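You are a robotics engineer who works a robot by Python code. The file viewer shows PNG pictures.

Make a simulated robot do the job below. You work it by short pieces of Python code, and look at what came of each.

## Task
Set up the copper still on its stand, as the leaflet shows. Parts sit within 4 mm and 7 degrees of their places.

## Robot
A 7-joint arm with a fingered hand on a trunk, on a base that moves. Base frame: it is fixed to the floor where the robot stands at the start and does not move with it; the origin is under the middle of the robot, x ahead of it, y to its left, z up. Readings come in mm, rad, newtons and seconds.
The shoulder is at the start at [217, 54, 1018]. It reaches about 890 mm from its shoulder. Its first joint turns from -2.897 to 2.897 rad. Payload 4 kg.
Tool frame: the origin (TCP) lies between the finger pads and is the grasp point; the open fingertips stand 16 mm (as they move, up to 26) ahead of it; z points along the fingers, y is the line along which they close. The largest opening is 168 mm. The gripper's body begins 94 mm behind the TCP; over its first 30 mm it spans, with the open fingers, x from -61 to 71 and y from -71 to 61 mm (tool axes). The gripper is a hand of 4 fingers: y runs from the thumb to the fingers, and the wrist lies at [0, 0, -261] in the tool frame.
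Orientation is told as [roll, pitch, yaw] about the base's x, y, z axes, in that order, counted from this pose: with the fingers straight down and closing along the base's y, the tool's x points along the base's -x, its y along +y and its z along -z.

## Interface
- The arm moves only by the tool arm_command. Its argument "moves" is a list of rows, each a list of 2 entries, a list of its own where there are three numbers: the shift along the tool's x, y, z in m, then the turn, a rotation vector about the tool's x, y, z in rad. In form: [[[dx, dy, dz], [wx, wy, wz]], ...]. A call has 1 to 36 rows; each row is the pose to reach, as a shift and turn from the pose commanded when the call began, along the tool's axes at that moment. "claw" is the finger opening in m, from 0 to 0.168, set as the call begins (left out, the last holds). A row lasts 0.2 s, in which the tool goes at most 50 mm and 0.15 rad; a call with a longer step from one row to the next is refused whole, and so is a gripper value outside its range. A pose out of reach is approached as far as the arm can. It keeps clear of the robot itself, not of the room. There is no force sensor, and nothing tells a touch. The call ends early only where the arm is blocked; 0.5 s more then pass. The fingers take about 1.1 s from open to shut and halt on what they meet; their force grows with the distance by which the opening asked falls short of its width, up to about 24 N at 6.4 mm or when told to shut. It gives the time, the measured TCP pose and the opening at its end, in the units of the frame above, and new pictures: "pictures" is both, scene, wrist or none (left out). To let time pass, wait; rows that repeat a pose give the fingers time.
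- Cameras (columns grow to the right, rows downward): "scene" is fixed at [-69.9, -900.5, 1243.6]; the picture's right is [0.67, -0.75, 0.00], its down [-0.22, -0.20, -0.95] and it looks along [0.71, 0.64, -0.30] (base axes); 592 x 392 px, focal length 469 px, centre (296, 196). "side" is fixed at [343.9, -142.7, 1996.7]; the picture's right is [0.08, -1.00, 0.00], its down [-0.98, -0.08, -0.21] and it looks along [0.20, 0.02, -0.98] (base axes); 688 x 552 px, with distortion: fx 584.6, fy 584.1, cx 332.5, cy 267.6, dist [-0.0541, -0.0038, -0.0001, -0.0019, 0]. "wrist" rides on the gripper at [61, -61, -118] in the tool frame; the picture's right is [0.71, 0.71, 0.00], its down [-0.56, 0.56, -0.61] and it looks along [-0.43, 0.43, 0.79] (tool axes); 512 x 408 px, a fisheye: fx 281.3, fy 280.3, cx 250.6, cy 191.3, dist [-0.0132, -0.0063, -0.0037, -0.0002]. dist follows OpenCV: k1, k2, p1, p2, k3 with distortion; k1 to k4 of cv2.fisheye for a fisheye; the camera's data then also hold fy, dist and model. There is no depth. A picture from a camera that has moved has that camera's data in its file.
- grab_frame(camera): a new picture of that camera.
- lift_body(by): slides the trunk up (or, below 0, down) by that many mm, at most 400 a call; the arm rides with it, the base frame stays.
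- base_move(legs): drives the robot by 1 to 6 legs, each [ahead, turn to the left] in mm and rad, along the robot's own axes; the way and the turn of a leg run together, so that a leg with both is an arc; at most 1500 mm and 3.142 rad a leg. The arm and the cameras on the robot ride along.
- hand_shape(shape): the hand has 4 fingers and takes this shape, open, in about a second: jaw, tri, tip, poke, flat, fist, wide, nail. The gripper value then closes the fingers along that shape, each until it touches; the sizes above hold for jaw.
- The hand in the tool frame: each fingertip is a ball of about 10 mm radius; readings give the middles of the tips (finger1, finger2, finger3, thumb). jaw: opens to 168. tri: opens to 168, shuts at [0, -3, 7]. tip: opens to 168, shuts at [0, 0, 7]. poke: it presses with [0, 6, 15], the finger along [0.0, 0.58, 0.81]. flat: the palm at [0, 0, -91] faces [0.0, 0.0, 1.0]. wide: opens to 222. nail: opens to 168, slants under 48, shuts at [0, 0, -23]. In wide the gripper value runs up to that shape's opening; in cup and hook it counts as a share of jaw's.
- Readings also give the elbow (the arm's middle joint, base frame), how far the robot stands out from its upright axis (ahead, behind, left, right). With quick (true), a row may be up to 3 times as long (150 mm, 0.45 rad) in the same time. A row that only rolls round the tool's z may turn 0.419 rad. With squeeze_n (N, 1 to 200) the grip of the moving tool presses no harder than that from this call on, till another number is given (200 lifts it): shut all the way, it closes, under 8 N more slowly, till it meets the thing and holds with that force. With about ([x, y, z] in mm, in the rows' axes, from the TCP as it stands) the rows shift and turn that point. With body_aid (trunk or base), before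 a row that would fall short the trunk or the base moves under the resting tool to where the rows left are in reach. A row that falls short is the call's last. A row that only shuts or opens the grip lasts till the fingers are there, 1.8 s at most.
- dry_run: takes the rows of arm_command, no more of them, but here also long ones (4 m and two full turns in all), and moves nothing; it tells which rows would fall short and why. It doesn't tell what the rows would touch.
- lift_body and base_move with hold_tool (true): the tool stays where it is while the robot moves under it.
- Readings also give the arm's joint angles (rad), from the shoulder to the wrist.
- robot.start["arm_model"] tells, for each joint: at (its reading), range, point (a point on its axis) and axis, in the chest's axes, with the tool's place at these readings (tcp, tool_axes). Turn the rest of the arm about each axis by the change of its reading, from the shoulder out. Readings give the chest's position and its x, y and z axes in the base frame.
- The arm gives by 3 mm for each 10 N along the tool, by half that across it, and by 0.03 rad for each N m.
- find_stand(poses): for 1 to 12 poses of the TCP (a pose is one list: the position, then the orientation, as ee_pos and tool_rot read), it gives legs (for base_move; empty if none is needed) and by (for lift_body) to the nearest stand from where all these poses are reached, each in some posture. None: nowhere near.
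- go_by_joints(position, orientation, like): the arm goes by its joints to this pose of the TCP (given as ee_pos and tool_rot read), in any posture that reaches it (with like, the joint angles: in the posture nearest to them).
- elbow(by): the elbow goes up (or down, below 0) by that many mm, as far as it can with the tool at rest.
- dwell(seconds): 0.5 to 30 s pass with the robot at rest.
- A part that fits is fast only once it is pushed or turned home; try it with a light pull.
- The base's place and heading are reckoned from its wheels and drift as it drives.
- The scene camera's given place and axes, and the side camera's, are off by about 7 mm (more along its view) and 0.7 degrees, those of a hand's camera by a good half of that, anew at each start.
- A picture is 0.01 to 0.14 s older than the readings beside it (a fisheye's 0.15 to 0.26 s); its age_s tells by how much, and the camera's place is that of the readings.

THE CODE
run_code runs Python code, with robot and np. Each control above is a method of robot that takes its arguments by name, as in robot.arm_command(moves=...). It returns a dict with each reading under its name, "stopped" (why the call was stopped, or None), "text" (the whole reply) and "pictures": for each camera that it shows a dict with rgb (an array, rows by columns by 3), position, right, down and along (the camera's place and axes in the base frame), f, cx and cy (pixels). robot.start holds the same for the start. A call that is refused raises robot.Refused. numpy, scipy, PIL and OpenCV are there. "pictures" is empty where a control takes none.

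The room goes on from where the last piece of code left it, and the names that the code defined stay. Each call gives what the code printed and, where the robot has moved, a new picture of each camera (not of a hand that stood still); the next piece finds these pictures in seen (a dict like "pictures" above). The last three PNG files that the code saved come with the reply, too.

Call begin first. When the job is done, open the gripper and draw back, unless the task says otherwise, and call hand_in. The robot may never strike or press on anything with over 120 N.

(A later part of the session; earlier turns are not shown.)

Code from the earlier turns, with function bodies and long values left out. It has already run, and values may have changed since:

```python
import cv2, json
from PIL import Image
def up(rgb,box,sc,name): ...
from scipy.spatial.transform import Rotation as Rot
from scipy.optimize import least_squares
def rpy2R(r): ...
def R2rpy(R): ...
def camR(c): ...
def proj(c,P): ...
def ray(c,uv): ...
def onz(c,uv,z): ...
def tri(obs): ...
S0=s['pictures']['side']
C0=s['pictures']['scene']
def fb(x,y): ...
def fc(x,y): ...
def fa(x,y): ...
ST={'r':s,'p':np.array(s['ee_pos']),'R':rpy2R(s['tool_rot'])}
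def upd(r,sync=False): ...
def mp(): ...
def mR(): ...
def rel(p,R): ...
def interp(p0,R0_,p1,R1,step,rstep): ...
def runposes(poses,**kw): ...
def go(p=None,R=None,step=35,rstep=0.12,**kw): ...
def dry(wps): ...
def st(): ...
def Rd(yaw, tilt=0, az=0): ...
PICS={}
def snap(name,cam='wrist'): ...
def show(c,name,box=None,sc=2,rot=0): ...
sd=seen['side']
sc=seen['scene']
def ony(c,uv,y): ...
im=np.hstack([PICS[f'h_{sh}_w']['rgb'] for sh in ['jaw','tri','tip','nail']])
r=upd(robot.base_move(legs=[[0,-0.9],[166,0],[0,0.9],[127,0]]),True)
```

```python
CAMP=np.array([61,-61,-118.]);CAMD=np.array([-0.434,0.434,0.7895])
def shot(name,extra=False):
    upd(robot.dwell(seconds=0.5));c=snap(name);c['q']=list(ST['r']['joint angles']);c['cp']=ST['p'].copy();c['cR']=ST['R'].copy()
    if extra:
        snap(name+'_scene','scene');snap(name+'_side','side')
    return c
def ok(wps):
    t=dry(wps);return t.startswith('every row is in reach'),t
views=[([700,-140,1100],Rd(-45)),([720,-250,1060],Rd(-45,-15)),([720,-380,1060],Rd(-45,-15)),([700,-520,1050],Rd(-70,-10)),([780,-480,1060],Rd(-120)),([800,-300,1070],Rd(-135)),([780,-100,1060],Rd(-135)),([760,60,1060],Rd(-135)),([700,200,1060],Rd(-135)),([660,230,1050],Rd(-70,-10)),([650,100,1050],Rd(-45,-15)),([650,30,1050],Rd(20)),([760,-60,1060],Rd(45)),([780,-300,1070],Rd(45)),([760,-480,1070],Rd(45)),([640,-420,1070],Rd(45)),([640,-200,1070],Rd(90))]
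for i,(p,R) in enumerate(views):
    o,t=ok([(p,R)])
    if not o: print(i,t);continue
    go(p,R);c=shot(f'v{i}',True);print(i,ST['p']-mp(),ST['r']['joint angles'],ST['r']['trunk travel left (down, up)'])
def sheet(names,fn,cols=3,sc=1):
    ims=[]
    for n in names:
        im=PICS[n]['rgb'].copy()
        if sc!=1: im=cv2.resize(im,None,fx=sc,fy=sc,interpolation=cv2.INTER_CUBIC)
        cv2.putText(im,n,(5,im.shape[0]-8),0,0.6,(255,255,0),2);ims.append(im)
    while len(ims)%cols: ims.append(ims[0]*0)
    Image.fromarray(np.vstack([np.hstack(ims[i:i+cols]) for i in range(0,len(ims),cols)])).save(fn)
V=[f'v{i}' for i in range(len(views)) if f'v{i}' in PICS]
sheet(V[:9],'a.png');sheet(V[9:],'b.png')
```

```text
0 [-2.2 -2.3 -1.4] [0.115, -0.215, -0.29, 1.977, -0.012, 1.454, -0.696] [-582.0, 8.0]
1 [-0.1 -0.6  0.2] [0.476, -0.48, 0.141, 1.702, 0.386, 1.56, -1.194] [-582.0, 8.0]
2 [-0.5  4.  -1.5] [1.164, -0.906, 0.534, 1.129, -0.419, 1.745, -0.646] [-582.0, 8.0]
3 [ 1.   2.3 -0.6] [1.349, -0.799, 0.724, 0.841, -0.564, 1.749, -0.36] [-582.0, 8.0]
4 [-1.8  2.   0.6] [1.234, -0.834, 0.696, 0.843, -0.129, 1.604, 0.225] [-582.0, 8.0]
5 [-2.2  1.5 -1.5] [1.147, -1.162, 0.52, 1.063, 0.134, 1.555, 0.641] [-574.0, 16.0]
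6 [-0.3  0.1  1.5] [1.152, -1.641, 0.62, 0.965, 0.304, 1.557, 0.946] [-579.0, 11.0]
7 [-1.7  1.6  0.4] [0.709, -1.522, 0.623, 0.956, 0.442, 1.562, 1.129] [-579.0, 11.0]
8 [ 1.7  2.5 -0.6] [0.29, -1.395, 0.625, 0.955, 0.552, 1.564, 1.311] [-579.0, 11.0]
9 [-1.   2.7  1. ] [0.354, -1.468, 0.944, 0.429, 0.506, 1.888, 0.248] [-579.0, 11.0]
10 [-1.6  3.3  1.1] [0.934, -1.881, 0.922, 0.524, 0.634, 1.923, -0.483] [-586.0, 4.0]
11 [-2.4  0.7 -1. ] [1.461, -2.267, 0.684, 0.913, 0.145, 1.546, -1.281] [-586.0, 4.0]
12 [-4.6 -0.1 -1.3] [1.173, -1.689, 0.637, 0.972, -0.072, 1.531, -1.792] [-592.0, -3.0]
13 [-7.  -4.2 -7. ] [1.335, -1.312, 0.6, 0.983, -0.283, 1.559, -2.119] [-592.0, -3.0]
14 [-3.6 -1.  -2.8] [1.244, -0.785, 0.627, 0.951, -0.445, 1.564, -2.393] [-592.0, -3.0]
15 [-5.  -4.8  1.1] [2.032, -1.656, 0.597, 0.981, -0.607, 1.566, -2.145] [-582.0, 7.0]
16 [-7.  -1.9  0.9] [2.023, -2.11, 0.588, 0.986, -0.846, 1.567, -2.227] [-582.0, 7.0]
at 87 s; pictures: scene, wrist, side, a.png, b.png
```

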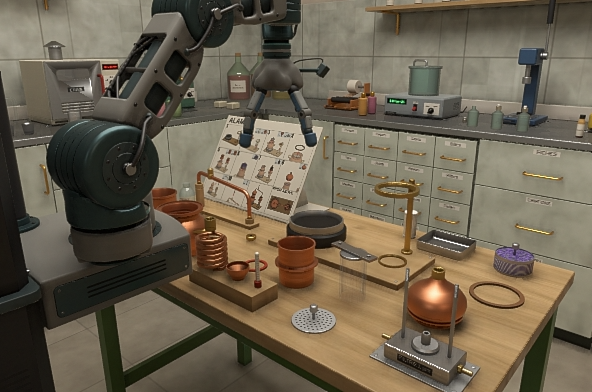

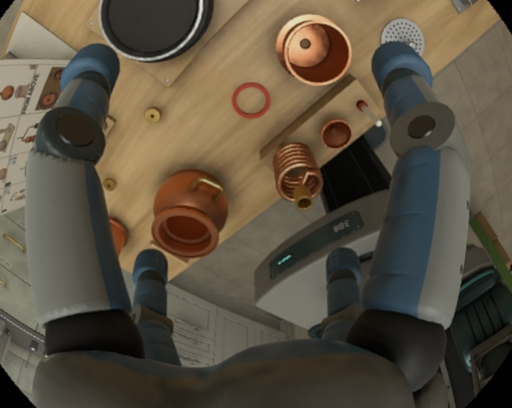

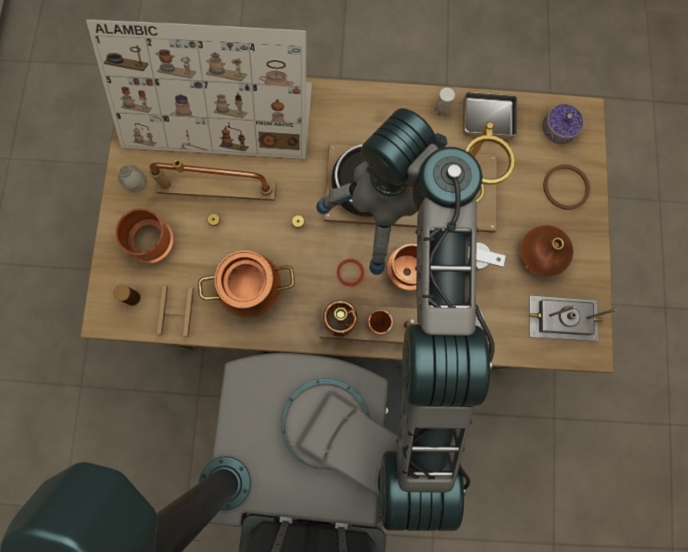

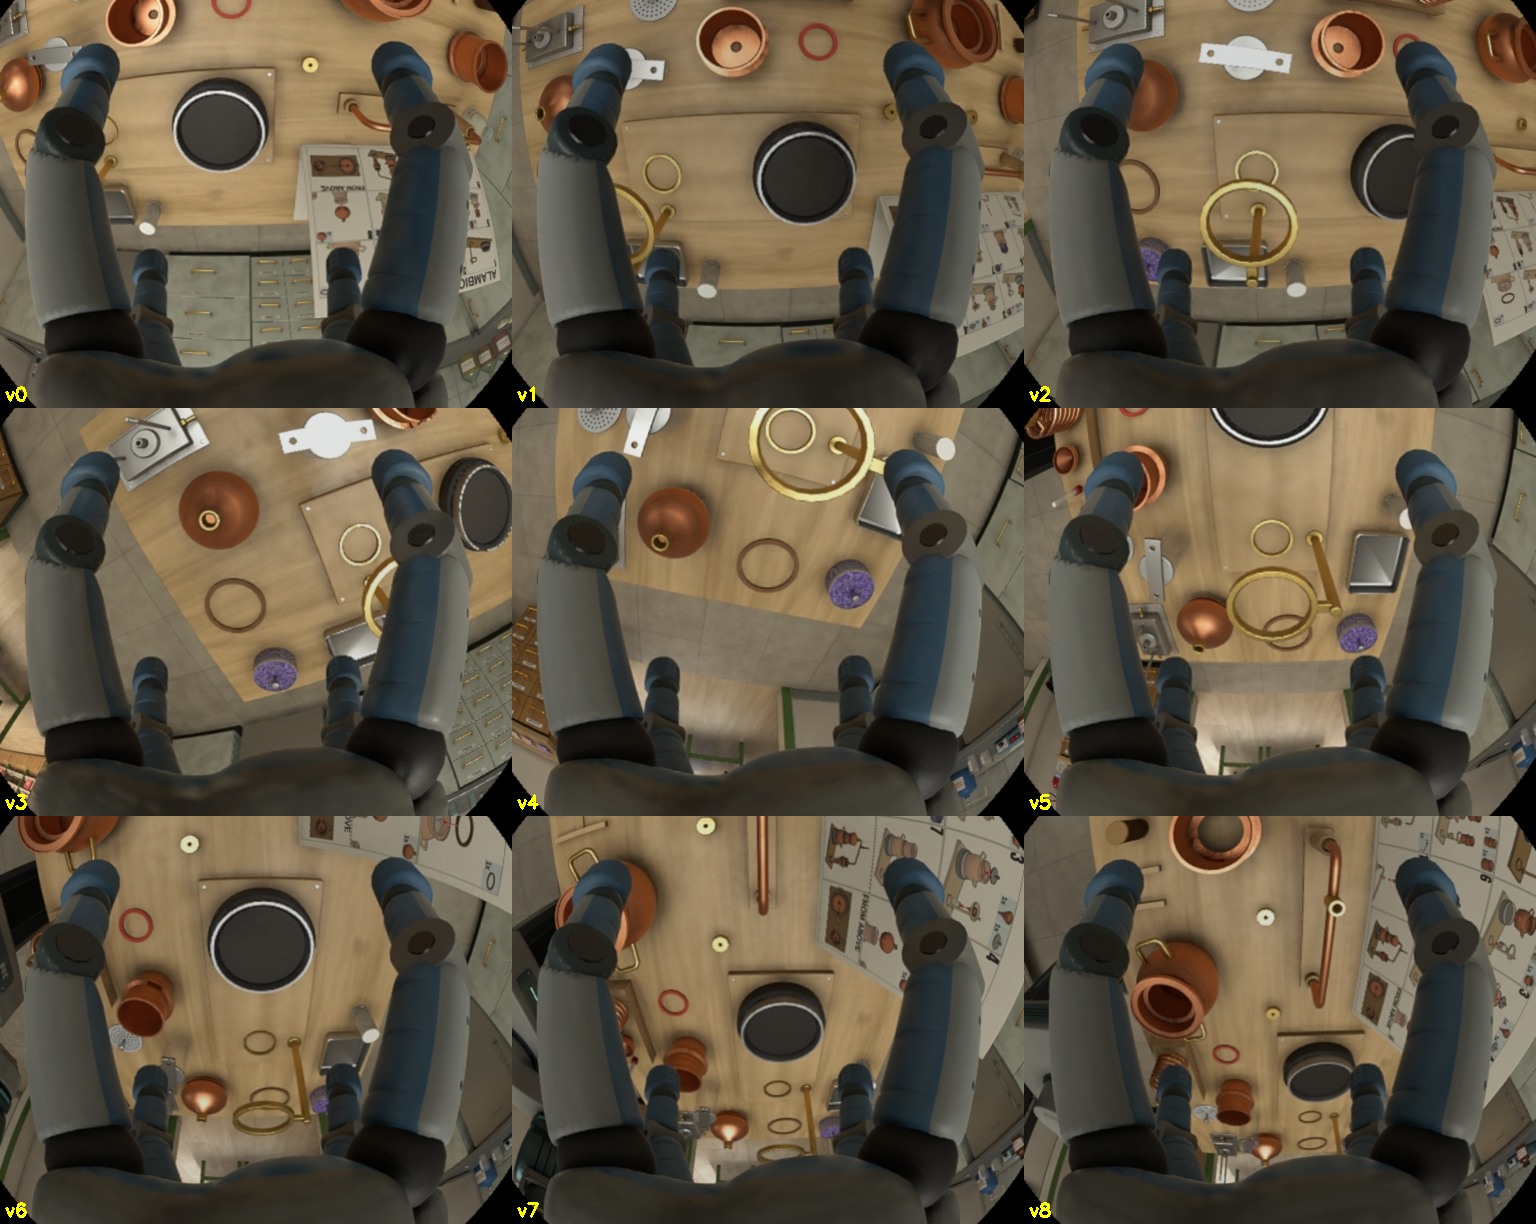

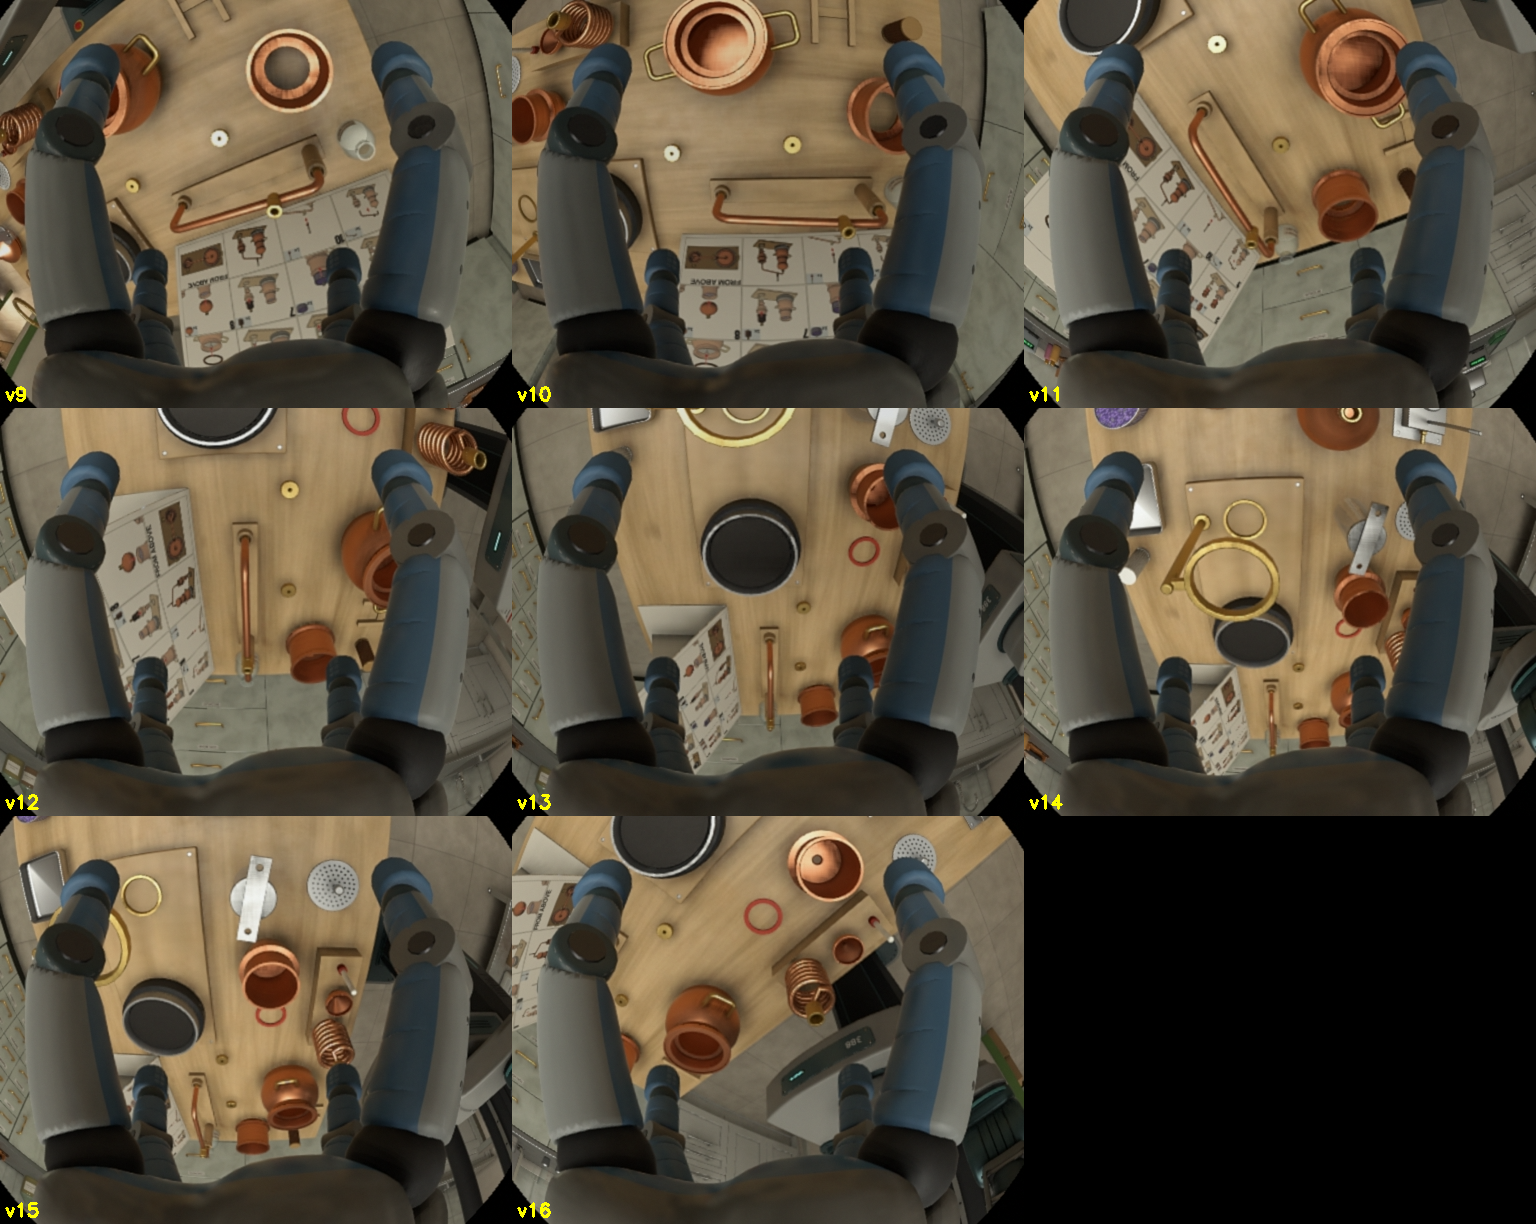

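```python
np.set_printoptions(precision=2,suppress=True,linewidth=170)
for n in V[:6]:
    c=PICS[n];print(n,c['tR'].T@(c['position']-c['tp']),(camR(c)@c['tR']).round(3).tolist(), Rot.from_matrix(c['cR'].T@c['tR']).as_rotvec()*1000)
# hand mask
HM=np.full((408,512),255,np.uint8)
for poly in [[(60,60),(85,38),(115,42),(124,70),(112,110),(106,170),(125,260),(135,243),(172,245),(175,310),(185,360),(240,345),(300,335),(320,330),(322,245),(362,243),(368,265),(385,170),(380,110),(368,55),(390,36),(420,45),(436,80),(440,100),(460,115),(474,170),(470,280),(450,340),(452,408),(28,408),(36,330),(20,240),(24,150),(35,105),(55,95)]]:
    cv2.fillPoly(HM,[np.array(poly,np.int32)],0)
yy,xx=np.mgrid[:408,:512];HM[np.hypot(xx-250.6,yy-191.3)>268]=0
sift=cv2.SIFT_create(contrastThreshold=0.015)
def feats(c):
    g=cv2.cvtColor(c['rgb'],cv2.COLOR_RGB2GRAY)
    k,d=sift.detectAndCompute(g,HM)
    d=np.sqrt(d/d.sum(1,keepdims=True))
    return np.array([x.pt for x in k])-0.25,d,np.array([x.size for x in k])
F={n:feats(PICS[n]) for n in V}
print({n:len(F[n][0]) for n in V})
M=[]
for i,a in enumerate(V):
    for b in V[i+1:]:
        ca,cb=PICS[a],PICS[b];ra,rb=ray(ca,F[a][0]),ray(cb,F[b][0])
        t=cb['position']-ca['position'];t=t/np.linalg.norm(t)
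        na=np.cross(t,ra);na/=np.linalg.norm(na,axis=1)[:,None]
        E=np.abs(na@rb.T)
        D=np.sqrt(np.maximum(0,2-2*F[a][1]@F[b][1].T));D[E>0.03]=9
        for ia in range(len(ra)):
            o=np.argsort(D[ia])[:2]
            if D[ia,o[0]]<0.42 and D[ia,o[0]]<0.75*D[ia,o[1]] and np.argmin(D[:,o[0]])==ia and F[a][2][ia]<12:
                P,e=tri([(ca,F[a][0][ia]),(cb,F[b][0][o[0]])])
                if max(e)<5 and -30<P[2]<1200 and np.linalg.norm(P-ca['position'])>130: M.append((a,ia,b,o[0]))
print(len(M))
from collections import Counter
print(Counter((m[0],m[2]) for m in M).most_common(60))
```

```text
v0 [  61.51  -62.75 -118.08] [[0.709, 0.705, 0.001], [-0.556, 0.56, -0.615], [-0.434, 0.435, 0.789]] [-0.   2.   1.6]
v1 [  60.83  -61.2  -118.17] [[0.707, 0.707, -0.0], [-0.559, 0.558, -0.613], [-0.434, 0.433, 0.79]] [-1.12  1.78 -1.07]
v2 [  60.1   -61.04 -119.24] [[0.709, 0.706, -0.001], [-0.558, 0.559, -0.613], [-0.432, 0.435, 0.79]] [-1.12 -0.18 -0.69]
v3 [  60.4   -60.5  -117.45] [[0.708, 0.706, 0.001], [-0.557, 0.559, -0.614], [-0.434, 0.434, 0.789]] [-1.11 -1.67 -1.37]
v4 [  60.08  -61.63 -118.84] [[0.708, 0.706, 0.0], [-0.556, 0.558, -0.616], [-0.435, 0.436, 0.788]] [-0.  -4.  -2.4]
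v5 [  59.9   -59.98 -118.34] [[0.707, 0.707, -0.001], [-0.558, 0.557, -0.615], [-0.435, 0.435, 0.789]] [-3.  -1.  -3.2]
{'v0': 603, 'v1': 532, 'v2': 547, 'v3': 570, 'v4': 451, 'v5': 477, 'v6': 465, 'v7': 652, 'v8': 708, 'v9': 834, 'v10': 618, 'v11': 775, 'v12': 642, 'v13': 632, 'v14': 677, 'v15': 733, 'v16': 595}
2482
[(('v9', 'v10'), 135), (('v10', 'v11'), 95), (('v7', 'v8'), 94), (('v8', 'v9'), 78), (('v9', 'v11'), 75), (('v13', 'v14'), 75), (('v7', 'v9'), 70), (('v7', 'v10'), 66), (('v11', 'v12'), 66), (('v0', 'v12'), 56), (('v0', 'v11'), 52), (('v13', 'v15'), 51), (('v0', 'v9'), 50), (('v0', 'v10'), 50), (('v6', 'v7'), 44), (('v10', 'v12'), 44), (('v12', 'v16'), 44), (('v8', 'v10'), 43), (('v14', 'v15'), 39), (('v9', 'v12'), 38), (('v3', 'v4'), 37), (('v12', 'v13'), 37), (('v8', 'v11'), 33), (('v1', 'v15'), 31), (('v0', 'v16'), 29), (('v2', 'v14'), 28), (('v7', 'v11'), 28), (('v2', 'v13'), 27), (('v2', 'v15'), 26), (('v4', 'v5'), 26), (('v0', 'v1'), 25), (('v1', 'v2'), 25), (('v13', 'v16'), 25), (('v2', 'v3'), 24), (('v1', 'v12'), 23), (('v0', 'v6'), 22), (('v1', 'v16'), 22), (('v1', 'v13'), 21), (('v5', 'v6'), 20), (('v0', 'v13'), 19), (('v2', 'v12'), 19), (('v2', 'v4'), 18), (('v1', 'v14'), 17), (('v3', 'v15'), 17), (('v11', 'v16'), 17), (('v0', 'v7'), 16), (('v1', 'v5'), 16), (('v0', 'v15'), 15), (('v1', 'v7'), 15), (('v1', 'v11'), 15), (('v15', 'v16'), 15), (('v4', 'v14'), 14), (('v0', 'v3'), 13), (('v3', 'v5'), 13), (('v3', 'v13'), 13), (('v3', 'v14'), 13), (('v6', 'v8'), 13), (('v6', 'v10'), 13), (('v12', 'v14'), 13), (('v0', 'v2'), 12)]
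at 87 s; pictures: none, as the robot has not moved
```

```python
from scipy.sparse import lil_matrix
def tracks(M):
    par={}
    def f(x):
        while par.setdefault(x,x)!=x: x=par[x]
        return x
    for a,ia,b,ib in M: par[f((a,ia))]=f((b,ib))
    T={}
    for x in list(par): T.setdefault(f(x),[]).append(x)
    out=[]
    for t in T.values():
        if len(set(n for n,_ in t))!=len(t): continue
        P,e=tri([(PICS[n],F[n][0][i]) for n,i in t])
        if max(e)<6: out.append((P,[(n,F[n][0][i]) for n,i in t]))
    return out
def adj(c,d):
    c2=dict(c);R=camR(c).T;u,_,vt=np.linalg.svd(R);R=u@vt
    c2['position']=np.array(c['position'])+R@d[:3];R=R@Rot.from_rotvec(d[3:]/1000).as_matrix()
    c2['right'],c2['down'],c2['along']=R.T
    return c2
def BA(T,names,sp=0.7,sr=1.5,he0=np.zeros(6),iters=12):
    nv=len(names);idx={n:i for i,n in enumerate(names)}
    vi=np.array([idx[n] for P,t in T for n,_ in t]);pi=np.array([j for j,(P,t) in enumerate(T) for _ in t]);uv=np.array([u for P,t in T for _,u in t])
    X=np.array([P for P,t in T]);he=he0.copy();D=np.zeros((nv,6))
    def pr(he,D,X):
        o=np.zeros_like(uv)
        for i,n in enumerate(names):
            m=vi==i
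            if m.any(): o[m]=proj(adj(PICS[n],he+D[i]),X[pi[m]])
        return o
    from scipy.sparse import csr_matrix,diags,vstack
    from scipy.sparse.linalg import spsolve
    N=len(uv);nx=6+6*nv+3*len(X)
    for it in range(iters):
        o=pr(he,D,X);r=o-uv;e=np.linalg.norm(r,axis=1);w=1/np.sqrt(1+(e/0.5)**2)/0.35
        rows=[];cols=[];vals=[]
        ar=np.arange(2*N)
        for k in range(6):
            d=np.zeros(6);d[k]=0.01;J=((pr(he+d,D,X)-o)/0.01*w[:,None]).ravel()
            rows+=[ar,ar];cols+=[np.full(2*N,k),np.repeat(6+6*vi+k,2)];vals+=[J,J]
        for k in range(3):
            d=np.zeros(3);d[k]=0.01;J=((pr(he,D,X+d)-o)/0.01*w[:,None]).ravel()
            rows.append(ar);cols.append(np.repeat(6+6*nv+3*pi+k,2));vals.append(J)
        J=csr_matrix((np.concatenate(vals),(np.concatenate(rows),np.concatenate(cols))),shape=(2*N,nx))
        pw=np.r_[[1/10]*3,[1/20]*3,np.tile([1/sp]*3+[1/sr]*3,nv),np.zeros(3*len(X))]
        x=np.r_[he,D.ravel(),X.ravel()]
        dx=spsolve((J.T@J+diags(pw**2+1e-5)).tocsc(),-(J.T@(r*w[:,None]).ravel()+pw**2*x))
        he=he+dx[:6];D=D+dx[6:6+6*nv].reshape(-1,6);X=X+dx[6+6*nv:].reshape(-1,3)
    e=np.linalg.norm(pr(he,D,X)-uv,axis=1)
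    return he,D,X,e
T=tracks(M);print(len(T))
he,D,X,e=BA(T,V,1.5,3)
print(he,np.median(e),np.mean(e<1));
for n,d in zip(V,D): 
    c=PICS[n];print(n,'world dp',camR(c).T@d[:3],'dr',camR(c).T@d[3:],' reading-cam',c['tp']+c['tR']@CAMP-c['position'],'cmd',c['cp']+c['cR']@CAMP-c['position'])
```

```text
777
[ 1.68 -3.98  4.22  3.68  7.33  6.  ] 0.16476803218397112 0.8895552223888056
v0 world dp [0.56 0.33 0.51] dr [ 0.31 -0.13 -1.93]  reading-cam [ 1.6   0.87 -0.08] cmd [-0.77 -1.4  -1.6 ]
v1 world dp [-0.1  -0.35  1.21] dr [-0.89  0.18  0.94]  reading-cam [-0.02  0.27 -0.17] cmd [-0.19  0.    0.01]
v2 world dp [ 0.37 -0.05  0.4 ] dr [ 0.13  1.61 -2.21]  reading-cam [-0.91  0.66 -1.04] cmd [-1.29  4.8  -2.49]
v3 world dp [-1.06  0.27  0.36] dr [ 0.28  1.44 -1.35]  reading-cam [-0.57  0.39  0.66] cmd [0.69 2.66 0.18]
v4 world dp [ 0.82  0.11 -1.31] dr [ 0.88 -1.11 -2.15]  reading-cam [ 1.01  0.48 -0.84] cmd [-0.83  2.13  0.  ]
v5 world dp [-0.17 -0.85 -0.22] dr [ 1.41 -0.6  -0.86]  reading-cam [ 0.06  1.5  -0.34] cmd [-1.7   2.67 -1.6 ]
v6 world dp [-0.47  0.97 -0.37] dr [-1.19  1.    1.47]  reading-cam [ 0.22  0.87 -1.07] cmd [0.2  0.47 0.8 ]
v7 world dp [-0.04 -0.13  0.2 ] dr [-0.76 -0.01  0.01]  reading-cam [-0.08  0.67 -0.47] cmd [-1.5   1.77  0.3 ]
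v8 world dp [ 0.67 -0.19  0.72] dr [-2.32 -0.3  -0.3 ]  reading-cam [ 0.32 -1.23  1.33] cmd [2.3  0.77 1.1 ]
v9 world dp [-0.31 -0.22  0.07] dr [-0.31 -0.6   1.97]  reading-cam [-0.98 -0.   -1.02] cmd [-1.41  2.86  0.18]
v10 world dp [ 0.17 -0.55 -1.47] dr [ 2.08 -0.01  1.9 ]  reading-cam [ 0.69  0.12 -2.1 ] cmd [-0.89  2.8  -0.99]
v11 world dp [-0.54  0.39 -0.2 ] dr [ 0.37 -0.74  0.29]  reading-cam [-0.25  1.03 -1.16] cmd [-2.56  1.32 -2.4 ]
v12 world dp [-1.07  0.32 -0.03] dr [0.51 1.36 2.15]  reading-cam [-0.75  1.42 -1.41] cmd [-5.4   1.73 -2.4 ]
v13 world dp [-0.2  -0.18  0.79] dr [ 0.02 -1.13 -0.18]  reading-cam [0.57 1.23 0.83] cmd [-6.4  -2.47 -5.8 ]
v14 world dp [ 0.45 -1.31 -1.18] dr [-0.79 -1.27  0.48]  reading-cam [ 0.44 -0.7  -1.24] cmd [-3.3  -1.37 -3.8 ]
v15 world dp [ 0.54  1.08 -0.39] dr [-1.2  -1.08 -0.14]  reading-cam [ 1.59  2.9  -0.64] cmd [-3.3  -1.57  0.7 ]
v16 world dp [0.37 0.39 0.92] dr [ 0.07  1.02 -0.41]  reading-cam [ 0.58  1.21 -1.44] cmd [-6.3 -0.1 -0.3]
at 87 s; pictures: none, as the robot has not moved
```

```python
HE=he.copy()
CAM={n:adj(PICS[n],HE+d) for n,d in zip(V,D)}
# descriptors per track
def track_desc(T):
    out=[]
    for P,t in T:
        ds=[]
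        for n,u in t:
            i=np.argmin(np.linalg.norm(F[n][0]-u,axis=1));ds.append(F[n][1][i])
        out.append(np.array(ds))
    return out
TD=track_desc(T)
def reloc(c,X,TD,T,rad=12,mask=None,sp=10,sr=15,thr=0.5,d0=None,minv=3):
    g=cv2.cvtColor(c['rgb'],cv2.COLOR_RGB2GRAY)
    k,d=sift.detectAndCompute(g,mask);d=np.sqrt(d/d.sum(1,keepdims=True));kp=np.array([x.pt for x in k])-0.25
    dd=np.zeros(6) if d0 is None else d0.copy()
    for rd in (rad,4,2):
        u=proj(adj(c,dd),X);mm=[]
        for j in range(len(X)):
            if len(T[j][1])<minv: continue
            nb=np.where(np.linalg.norm(kp-u[j],axis=1)<rd)[0]
            if len(nb)==0: continue
            Dm=np.sqrt(np.maximum(0,2-2*d[nb]@TD[j].T)).min(1)
            if Dm.min()<thr: mm.append((j,nb[np.argmin(Dm)]))
        mm=np.array(mm)
        f=lambda x:np.r_[(proj(adj(c,x),X[mm[:,0]])-kp[mm[:,1]]).ravel()/0.4,x[:3]/sp,x[3:]/sr]
        if rd==rad: dd=least_squares(f,dd,loss='soft_l1').x
        dd=least_squares(f,dd,loss='cauchy').x
    e=np.linalg.norm(proj(adj(c,dd),X[mm[:,0]])-kp[mm[:,1]],axis=1)
    return dd,mm,e
dS,mm,e=reloc(S0,X,TD,T,14);print(dS,len(mm),np.median(e),(e<.7).sum());print(X[mm[e<.7,0]].round(0).astype(int).tolist())
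dC,mm,e=reloc(C0,X,TD,T,14,minv=2);print(dC,len(mm),np.median(e),(e<.7).sum());print(X[mm[e<.7,0]].round(0).astype(int).tolist())
good=np.array([len(t)>=3 for P,t in T]);z=X[good,2];print(np.sort(z[(z>735)&(z<780)]).round(1))
```

```text
[ 1.37 -1.75 -0.97  2.26  1.    0.94] 81 0.3289838444825966 62
[[892, 71, 845], [943, -397, 784], [882, -25, 821], [895, -27, 847], [900, -28, 855], [905, 10, 864], [894, 36, 843], [894, 54, 844], [894, 54, 844], [875, 64, 813], [872, 41, 806], [893, 14, 845], [916, 19, 882], [904, 26, 863], [936, 56, 920], [904, 85, 864], [904, 85, 864], [878, 105, 818], [922, 18, 894], [872, 41, 806], [880, 58, 822], [864, 90, 795], [859, 98, 785], [755, 24, 772], [864, 90, 795], [566, -571, 774], [537, -443, 767], [977, 113, 992], [940, 164, 927], [898, 199, 854], [883, 261, 833], [889, 260, 842], [866, 305, 803], [855, 306, 781], [898, 263, 849], [630, -453, 865], [942, 63, 927], [910, 98, 874], [901, 81, 856], [902, 98, 860], [910, 112, 876], [977, -617, 810], [894, -9, 845], [895, -9, 845], [862, 58, 791], [866, 132, 800], [870, 139, 807], [880, 58, 822], [873, 134, 812], [918, 147, 890], [855, 227, 779], [860, 298, 790], [854, 227, 779], [734, -99, 774], [921, 108, 894], [910, 119, 874], [916, 128, 885], [917, 135, 889], [889, 185, 841], [869, 78, 801], [896, 174, 854], [858, 220, 785]]
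[-5.4  -1.53 -7.27 -1.25 -1.51 -3.42] 34 0.5072641419541402 24
[[900, -28, 855], [916, 19, 882], [916, 19, 882], [904, 26, 863], [878, 52, 817], [784, 19, 766], [921, 337, 898], [783, 18, 767], [978, 80, 993], [962, 96, 965], [980, 107, 996], [966, 137, 974], [953, 4, 947], [910, 112, 876], [919, 116, 889], [921, 135, 895], [922, 134, 895], [881, -12, 824], [921, 135, 895], [919, 116, 889], [1961, 512, 687], [905, 21, 860], [905, 21, 860], [1959, 585, 687]]
[738.3 744.4 746.  746.4 748.9 748.9 752.6 752.9 753.1 756.1 756.5 757.2 758.9 759.6 759.6 760.5 760.8 761.2 761.2 761.4 761.5 762.6 764.1 764.7 764.9 765.  765.8 765.9
 766.4 766.4 766.6 766.6 766.7 767.  767.  767.  767.1 767.2 767.3 767.5 767.7 768.2 768.4 768.5 768.8 769.2 769.2 772.5 772.5 772.7 773.4 773.6 774.3 774.3 775.1 775.6
 775.7 776.1 776.9 777.  777.6 778.1 778.5 778.6 779.3 779.4]
at 87 s; pictures: none, as the robot has not moved
```

```python
np.set_printoptions(precision=1,suppress=True,linewidth=170)
# obstacles: ('cyl',x,y,r,z0,z1) | ('cap',p,q,r) | ('tor',x,y,z,R,r) | ('box',lo,hi)
OB={'table':[('box',(415,-735,720),(1068,405,760))],'board':[('box',(715,-475,760),(890,-110,773))],
'pot':[('cyl',547,45,70,760,876),('cap',(547,-50,850),(547,140,850),25)],'col':[('cyl',635,277,52,760,846)],'flask':[('cyl',769,331,28,760,836)],
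'pipe':[('cap',(765,250,880),(765,20,845),22),('cyl',765,250,14,760,890),('cyl',765,200,10,860,905),('cyl',765,20,14,760,850)],'bottle':[('cyl',505,295,22,760,830)],
'hot':[('cyl',800,-184,70,760,830)],'ring':[('tor',802,-408,953,43,8)],'post':[('cyl',862,-408,9,770,972)],'cond':[('cyl',610,-285,47,760,855)],
'coil':[('cyl',491,-149,35,760,909)],'funnel':[('cyl',492,-230,25,760,826)],'thermo':[('cyl',492,-288,8,760,872)],'block':[('box',(455,-310,760),(527,-110,797))],
'glass':[('cyl',635,-415,30,760,868),('cap',(630,-460,863),(640,-370,863),14)],'dome':[('cyl',673,-575,56,760,865)],'appar':[('box',(470,-690,760),(570,-535,810)),('box',(505,-670,760),(545,-555,950))],
'basket':[('cyl',977,-617,40,760,829)],'tray':[('box',(930,-530,760),(1035,-405,790)),('cyl',1005,-355,20,760,835)],'sieve':[('cyl',512,-415,42,760,798)],
'leaf':[('cap',(845+155*t,-45,770+255*t),(845+155*t,380,770+255*t),8) for t in np.linspace(0,1,20)],
'chest':[('box',(100,-240,845),(415,115,940))]}
def sdf(o,P):
    if o[0]=='cyl':
        a=np.hypot(P[:,0]-o[1],P[:,1]-o[2])-o[3];b=np.maximum(o[4]-P[:,2],P[:,2]-o[5])
        return np.minimum(np.maximum(a,b),0)+np.hypot(np.maximum(a,0),np.maximum(b,0))
    if o[0]=='cap':
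        p,q=np.array(o[1],float),np.array(o[2],float);t=np.clip((P-p)@(q-p)/((q-p)@(q-p)),0,1)
        return np.linalg.norm(P-p-t[:,None]*(q-p),axis=1)-o[3]
    if o[0]=='tor':
        return np.hypot(np.hypot(P[:,0]-o[1],P[:,1]-o[2])-o[4],P[:,2]-o[3])-o[5]
    if o[0]=='box':
        d=np.maximum(np.array(o[1])-P,P-np.array(o[2]));return np.linalg.norm(np.maximum(d,0),axis=1)+np.minimum(d.max(1),0)
KN=np.array([43.,-97.]);L1=52.;L2=63.
def finger2d(r,z=7):
    t=np.array([r,z]);v=t-KN;d=np.linalg.norm(v);d=min(d,L1+L2-0.01);u=v/np.linalg.norm(v)
    a=(L1**2-L2**2+d*d)/(2*d);h=np.sqrt(max(L1**2-a*a,0));m=KN+a*u+h*np.array([u[1],-u[0]])
    return m,t
def hand(gap,shape='jaw'):
    S=[];lab=[]
    for i,dv in enumerate([(1,0),(0,1),(-1,0),(0,-1)]):
        r,z=gap/2+9.5,7
        if shape=='tip' and i in(0,2): r,z=124,-12
        m,t=finger2d(r,z)
        for a,b,ra,rb in((KN,m,12,11.5),(m,t,11.5,10)):
            for u in np.linspace(0,1,7):
                q=a+(b-a)*u;S.append([q[0]*dv[0],q[0]*dv[1],q[1],ra+(rb-ra)*u]);lab.append(f'f{i+1}')
    for a in np.arange(0,360,30):
        c_,s_=np.cos(np.radians(a)),np.sin(np.radians(a))
        S.append([30*c_,30*s_,-112,20]);lab.append('palm');S.append([22*c_,22*s_,-135,20]);lab.append('palm')
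    S.append([0,0,-112,20]);lab.append('palm')
    for z in(-160,-185,-210):S.append([0,0,z,38]);lab.append('neck')
    S.append([0,0,-261,68]);lab.append('wrist')
    S.append([65,-65,-127,21]);lab.append('cam');S.append([45,-45,-130,10]);lab.append('cam')
    return np.array(S),lab
def clear(p,R,gap=168,shape='jaw',skip=(),H=None,n=3):
    S,lab=H or hand(gap,shape);P=S[:,:3]@R.T+np.array(p);out=[]
    for k,os_ in OB.items():
        if k in skip: continue
        d=np.min([sdf(o,P) for o in os_],axis=0)-S[:,3];i=np.argmin(d);out.append((round(float(d[i]),1),k,lab[i]))
    return sorted(out)[:n]
def pathclear(wps,gap=168,shape='jaw',skip=(),start=None):
    H=hand(gap,shape);p,R=start or (ST['p'],ST['R']);w=(1e9,)
    for q,Q in wps:
        q=np.array(q,float)
        for a,b in interp(p,R,q,Q,12,0.06):
            c=clear(a,b,H=H,skip=skip)[0]
            if c[0]<w[0]: w=c+(a.round(0).tolist(),)
        p,R=q,Q
    return w
def sync(): upd(ST['r'],True)
def safe_go(p,R,margin=20,gap=None,skip=(),**kw):
    gap=ST['r']['finger_gap'] if gap is None else gap
    w=pathclear([(p,R)],gap,ST['r']['shape'],skip)
    if w[0]<margin: raise RuntimeError(f'too close {w}')
    o,t=ok([(p,R)])
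    if not o: raise RuntimeError(t)
    sync();return go(p,R,**kw)
def lookpose(tgt,dist,az,tilt=0,off=0):
    # camera looks towards azimuth az; target lies 'off' degrees above the picture's centre
    R=Rd(az-45,tilt,az);a=np.radians(37.9+tilt-off);A=np.radians(az)
    d=np.array([np.sin(a)*np.cos(A),np.sin(a)*np.sin(A),-np.cos(a)])
    return np.array(tgt)-d*dist-R@CAMP,R
for nm,a in [('fl1',((769,331,800),260,60,10,10)),('fl2',((769,331,800),260,10,10,10)),('co1',((635,277,810),260,80,15,10)),('co2',((635,277,810),240,20,-10,10)),('pot1',((547,45,830),260,110,10,10)),('pot2',((547,45,830),260,60,-15,10)),('pi1',((765,140,850),270,0,25,10)),('pi2',((765,140,850),240,0,-15,10))]:
    p,R=lookpose(*a);print(nm,p,clear(p,R),ok([(p,R)])[0])
```

```text
fl1 [741.9 284.  903.9] [(-18.7, 'pipe', 'f4'), (29.6, 'col', 'f1'), (64.8, 'leaf', 'f3')] True
fl2 [715.6 321.6 903.9] [(11.4, 'pipe', 'f3'), (29.6, 'col', 'f4'), (72.4, 'flask', 'f2')] True
co1 [624.  214.8 908.8] [(8.1, 'pot', 'f1'), (45.5, 'pipe', 'f3'), (64.5, 'col', 'f2')] True
co2 [626.3 273.8 907.2] [(25.2, 'pipe', 'f3'), (44.5, 'col', 'f3'), (53.2, 'pot', 'f4')] True
pot1 [565.6  -6.  933.9] [(25.0, 'coil', 'f1'), (44.1, 'pot', 'f1'), (55.7, 'chest', 'f2')] True
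pot2 [544.4  40.4 947.1] [(33.0, 'chest', 'f1'), (40.3, 'pot', 'f2'), (93.4, 'coil', 'f4')] True
pi1 [677.7 140.  942.4] [(23.4, 'pot', 'f4'), (50.9, 'pipe', 'f2'), (55.3, 'col', 'f1')] True
pi2 [764.2 140.  947.6] [(44.9, 'pipe', 'f2'), (78.0, 'leaf', 'f2'), (107.6, 'pot', 'f4')] True
at 87 s; pictures: scene, wrist, side
```

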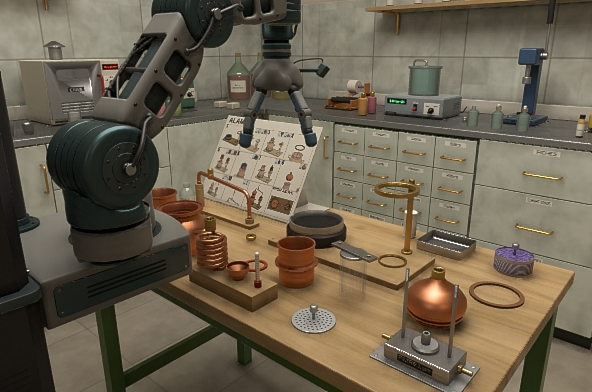

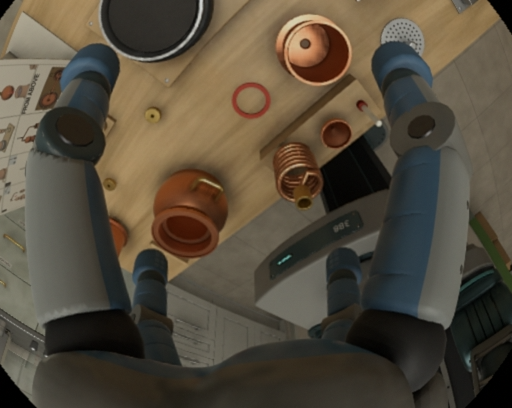

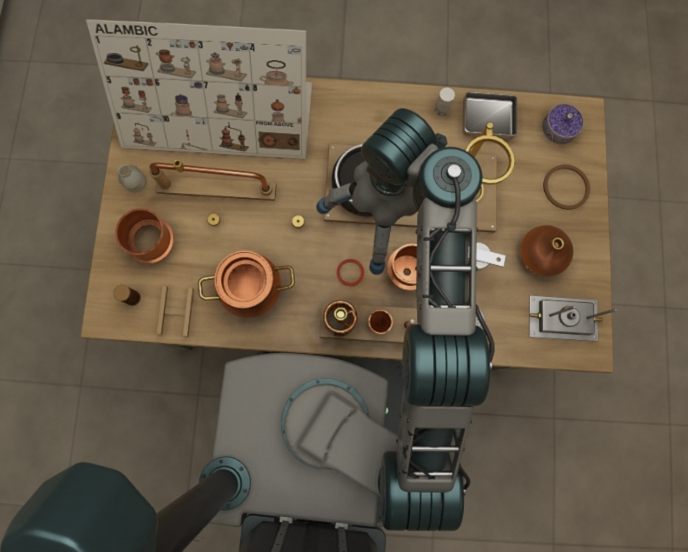

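```python
def travel(p,R,margin=22,skip=(),**kw):
    p=np.array(p,float);gap=ST['r']['finger_gap'];sh=ST['r']['shape'];sync()
    c0=clear(ST['p'],ST['R'],gap,sh,skip)[0][0];c1=clear(p,R,gap,sh,skip)[0][0];m=min(margin,c0-1,c1-1)
    if c1<8: raise RuntimeError(f'goal tight {clear(p,R,gap,sh,skip)}')
    opts=[[(p,R)]]+[[(np.r_[ST['p'][:2],max(h,ST['p'][2])],ST['R']),(np.r_[p[:2],max(h,p[2])],R),(p,R)] for h in(980,1020,1060,1100,1150)]
    for w in opts:
        if pathclear(w,gap,sh,skip)[0]>=m:
            o,t=ok(w)
            if not o: raise RuntimeError(t)
            for q,Q in w:
                if np.linalg.norm(q-ST['p'])>0.5 or np.abs(Q-ST['R']).max()>1e-3: r=go(q,Q,**kw)
            return
    raise RuntimeError('no path')
def look(nm,tgt,dist,az,tilt=0,off=10,margin=25,extra=False):
    while True:
        p,R=lookpose(tgt,dist,az,tilt,off)
        if clear(p,R)[0][0]>=margin: break
        dist+=10
    try: travel(p,R)
    except RuntimeError as ex:
        print(nm,'skip',str(ex)[:300])
        if 'move failed' in str(ex): raise
        return
    shot(nm,extra);print(nm,dist,mp(),ST['r']['joint angles'])
look('pot1',(547,45,830),260,110,10)
look('pot2',(547,45,830),260,60,-15)
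look('co1',(635,277,810),260,80,20)
look('co2',(635,277,810),240,20,-10)
look('fl1',(769,331,800),260,40,10)
look('fl2',(769,331,800),260,0,15)
look('pi1',(765,140,850),270,0,25)
look('pi2',(765,140,850),240,0,-15)
sheet([n for n in['pot1','pot2','co1','co2','fl1','fl2','pi1','pi2'] if n in PICS],'a.png',3)
```

```text
pot1 260 [561.5  -9.9 937. ] [0.974, -1.787, 0.096, 2.203, -0.216, 0.756, -1.763]
pot2 260 [545.4  41.8 945.8] [0.714, -1.855, 0.368, 1.806, -0.049, 1.225, -0.674]
co1 320 [616.4 162.6 944. ] [0.813, -1.833, 0.394, 1.799, -0.168, 0.614, -1.066]
co2 240 [623.7 274.5 905.7] [0.049, -1.14, 0.813, 1.203, -0.353, 1.241, 0.267]
fl1 280 [719.9 287.2 921.5] [0.361, -1.489, 0.915, 0.92, 0.155, 1.143, -0.529]
fl2 300 [678.4 332.7 926.1] [0.026, -1.405, 0.92, 0.899, 0.721, 1.18, -0.115]
pi1 280 [669.3 141.3 950.3] [0.792, -2.115, 0.55, 1.525, 0.642, 0.833, -0.017]
pi2 240 [764.2 136.7 945.6] [0.01, -0.553, 0.74, 1.169, -0.84, 1.4, 0.55]
at 110 s; pictures: scene, wrist, side, a.png
```

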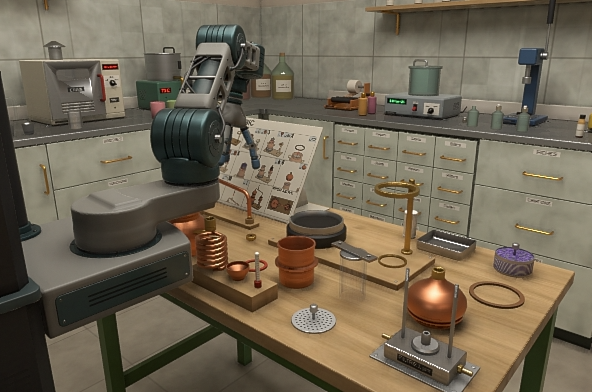

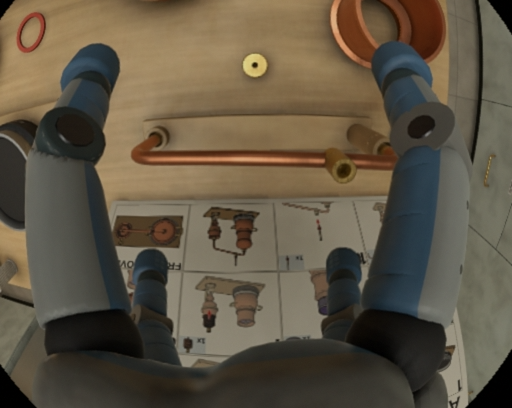

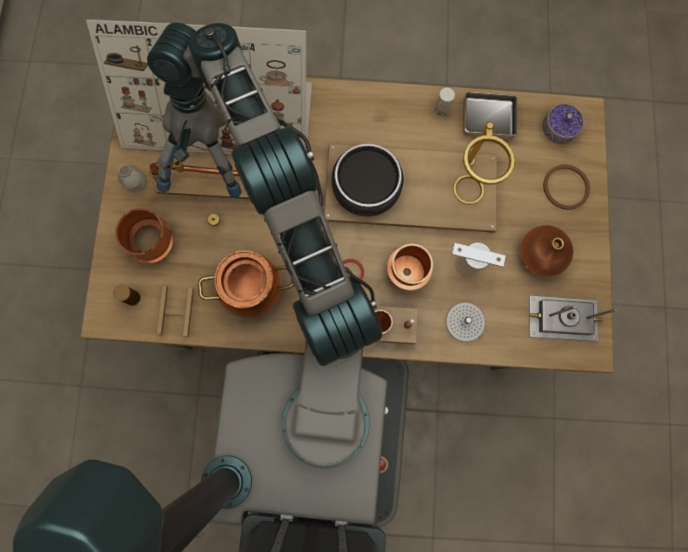

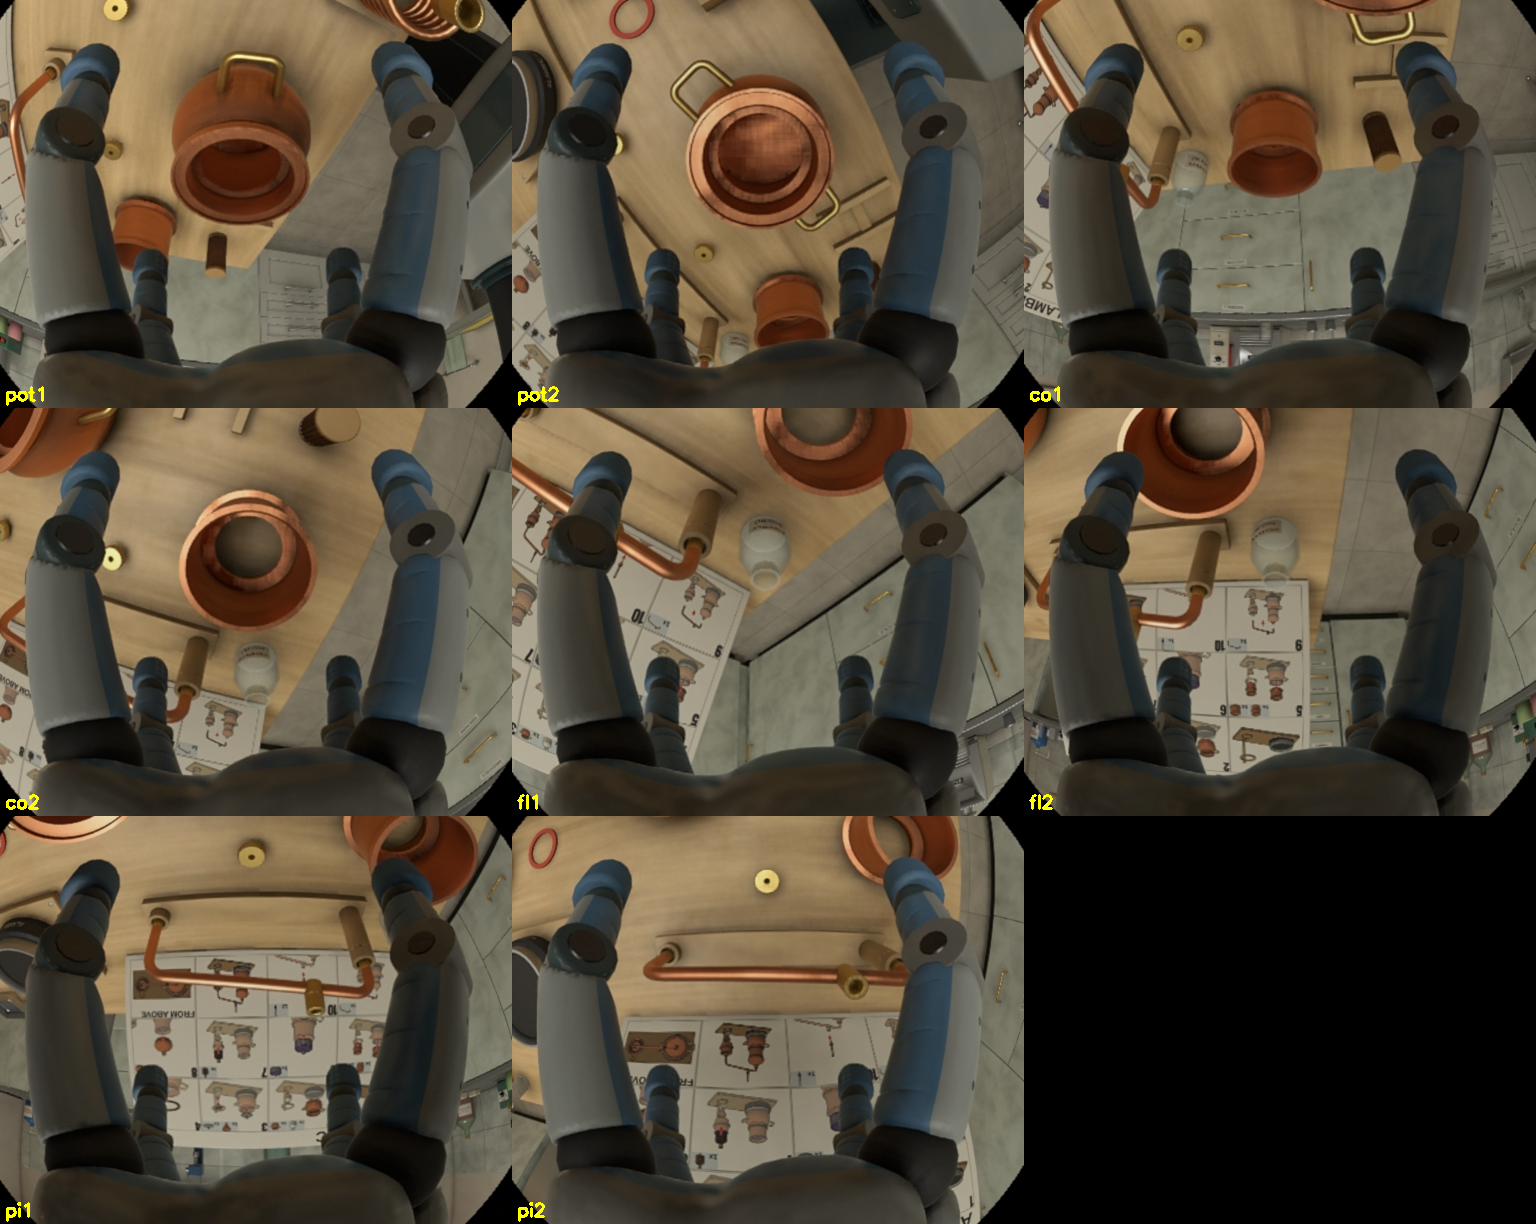

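```python
look('L1',(875,40,815),200,0,10,5,margin=22)
look('L2',(935,40,915),190,0,20,5,margin=22)
look('L3',(935,200,915),190,0,20,5,margin=22)
def camof(n):
    if n in CAM: return CAM[n]
    c=PICS[n]
    if c.get('model')=='fisheye':
        c2=dict(c)
        if 'tR' in c:
            # average the picture's pose with the reading's
            Rn=c['tR']@CAMR_T;Rg=camR(c).T;u,_,vt=np.linalg.svd(Rn+Rg);R=u@vt
            c2['position']=(np.array(c['position'])+c['tp']+c['tR']@CAMP_T)/2;c2['right'],c2['down'],c2['along']=R.T
        return adj(c2,HE)
    return adj(c,dS if c.get('model')=='radial' else dC)
WN=[n for n,c in PICS.items() if c.get('model')=='fisheye' and 'q' in c]
CAMP_T=np.mean([PICS[n]['tR'].T@(PICS[n]['position']-PICS[n]['tp']) for n in WN],axis=0)
u,_,vt=np.linalg.svd(np.sum([PICS[n]['tR'].T@camR(PICS[n]).T for n in WN],axis=0));CAMR_T=u@vt
print(CAMP_T,CAMR_T.round(4).tolist())
def plane_img(c,o,ex,ey,w,h,s):
    # picture of the plane through o; ex to the right, ey down; w,h in mm; s px per mm
    U,Vv=np.meshgrid((np.arange(int(w*s))+.5)/s-w/2,(np.arange(int(h*s))+.5)/s-h/2)
    P=np.array(o,float)+U.reshape(-1,1)*np.array(ex,float)+Vv.reshape(-1,1)*np.array(ey,float)
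    m=proj(c,P).reshape(*U.shape,2).astype(np.float32)
    return cv2.remap(c['rgb'],m[...,0],m[...,1],cv2.INTER_CUBIC)
up_=np.array([0.515,0,0.857])
Image.fromarray(plane_img(camof('L1'),(885,65,830),(0,-1,0),-up_,240,150,6)).save('a.png')
Image.fromarray(plane_img(camof('L2'),(935,65,915),(0,-1,0),-up_,240,190,6)).save('b.png')
Image.fromarray(plane_img(camof('L3'),(935,210,915),(0,-1,0),-up_,260,190,5.5)).save('c.png')
```

```text
L1 280 [790.9  40.  915.5] [0.86, -1.63, 0.674, 1.344, 0.209, 0.99, -0.223]
L2 240 [864.1  39.7 982.6] [0.714, -1.47, 0.62, 1.246, 0.414, 0.969, -0.428]
L3 240 [862.4 201.5 976.1] [0.143, -1.11, 0.775, 0.979, 0.653, 1.089, -0.463]
[  61.3  -61.6 -118.5] [[0.7072, -0.5583, -0.4338], [0.7071, 0.5578, 0.4346], [-0.0007, -0.6141, 0.7893]]
at 118 s; pictures: scene, wrist, side, a.png, b.png, c.png
```

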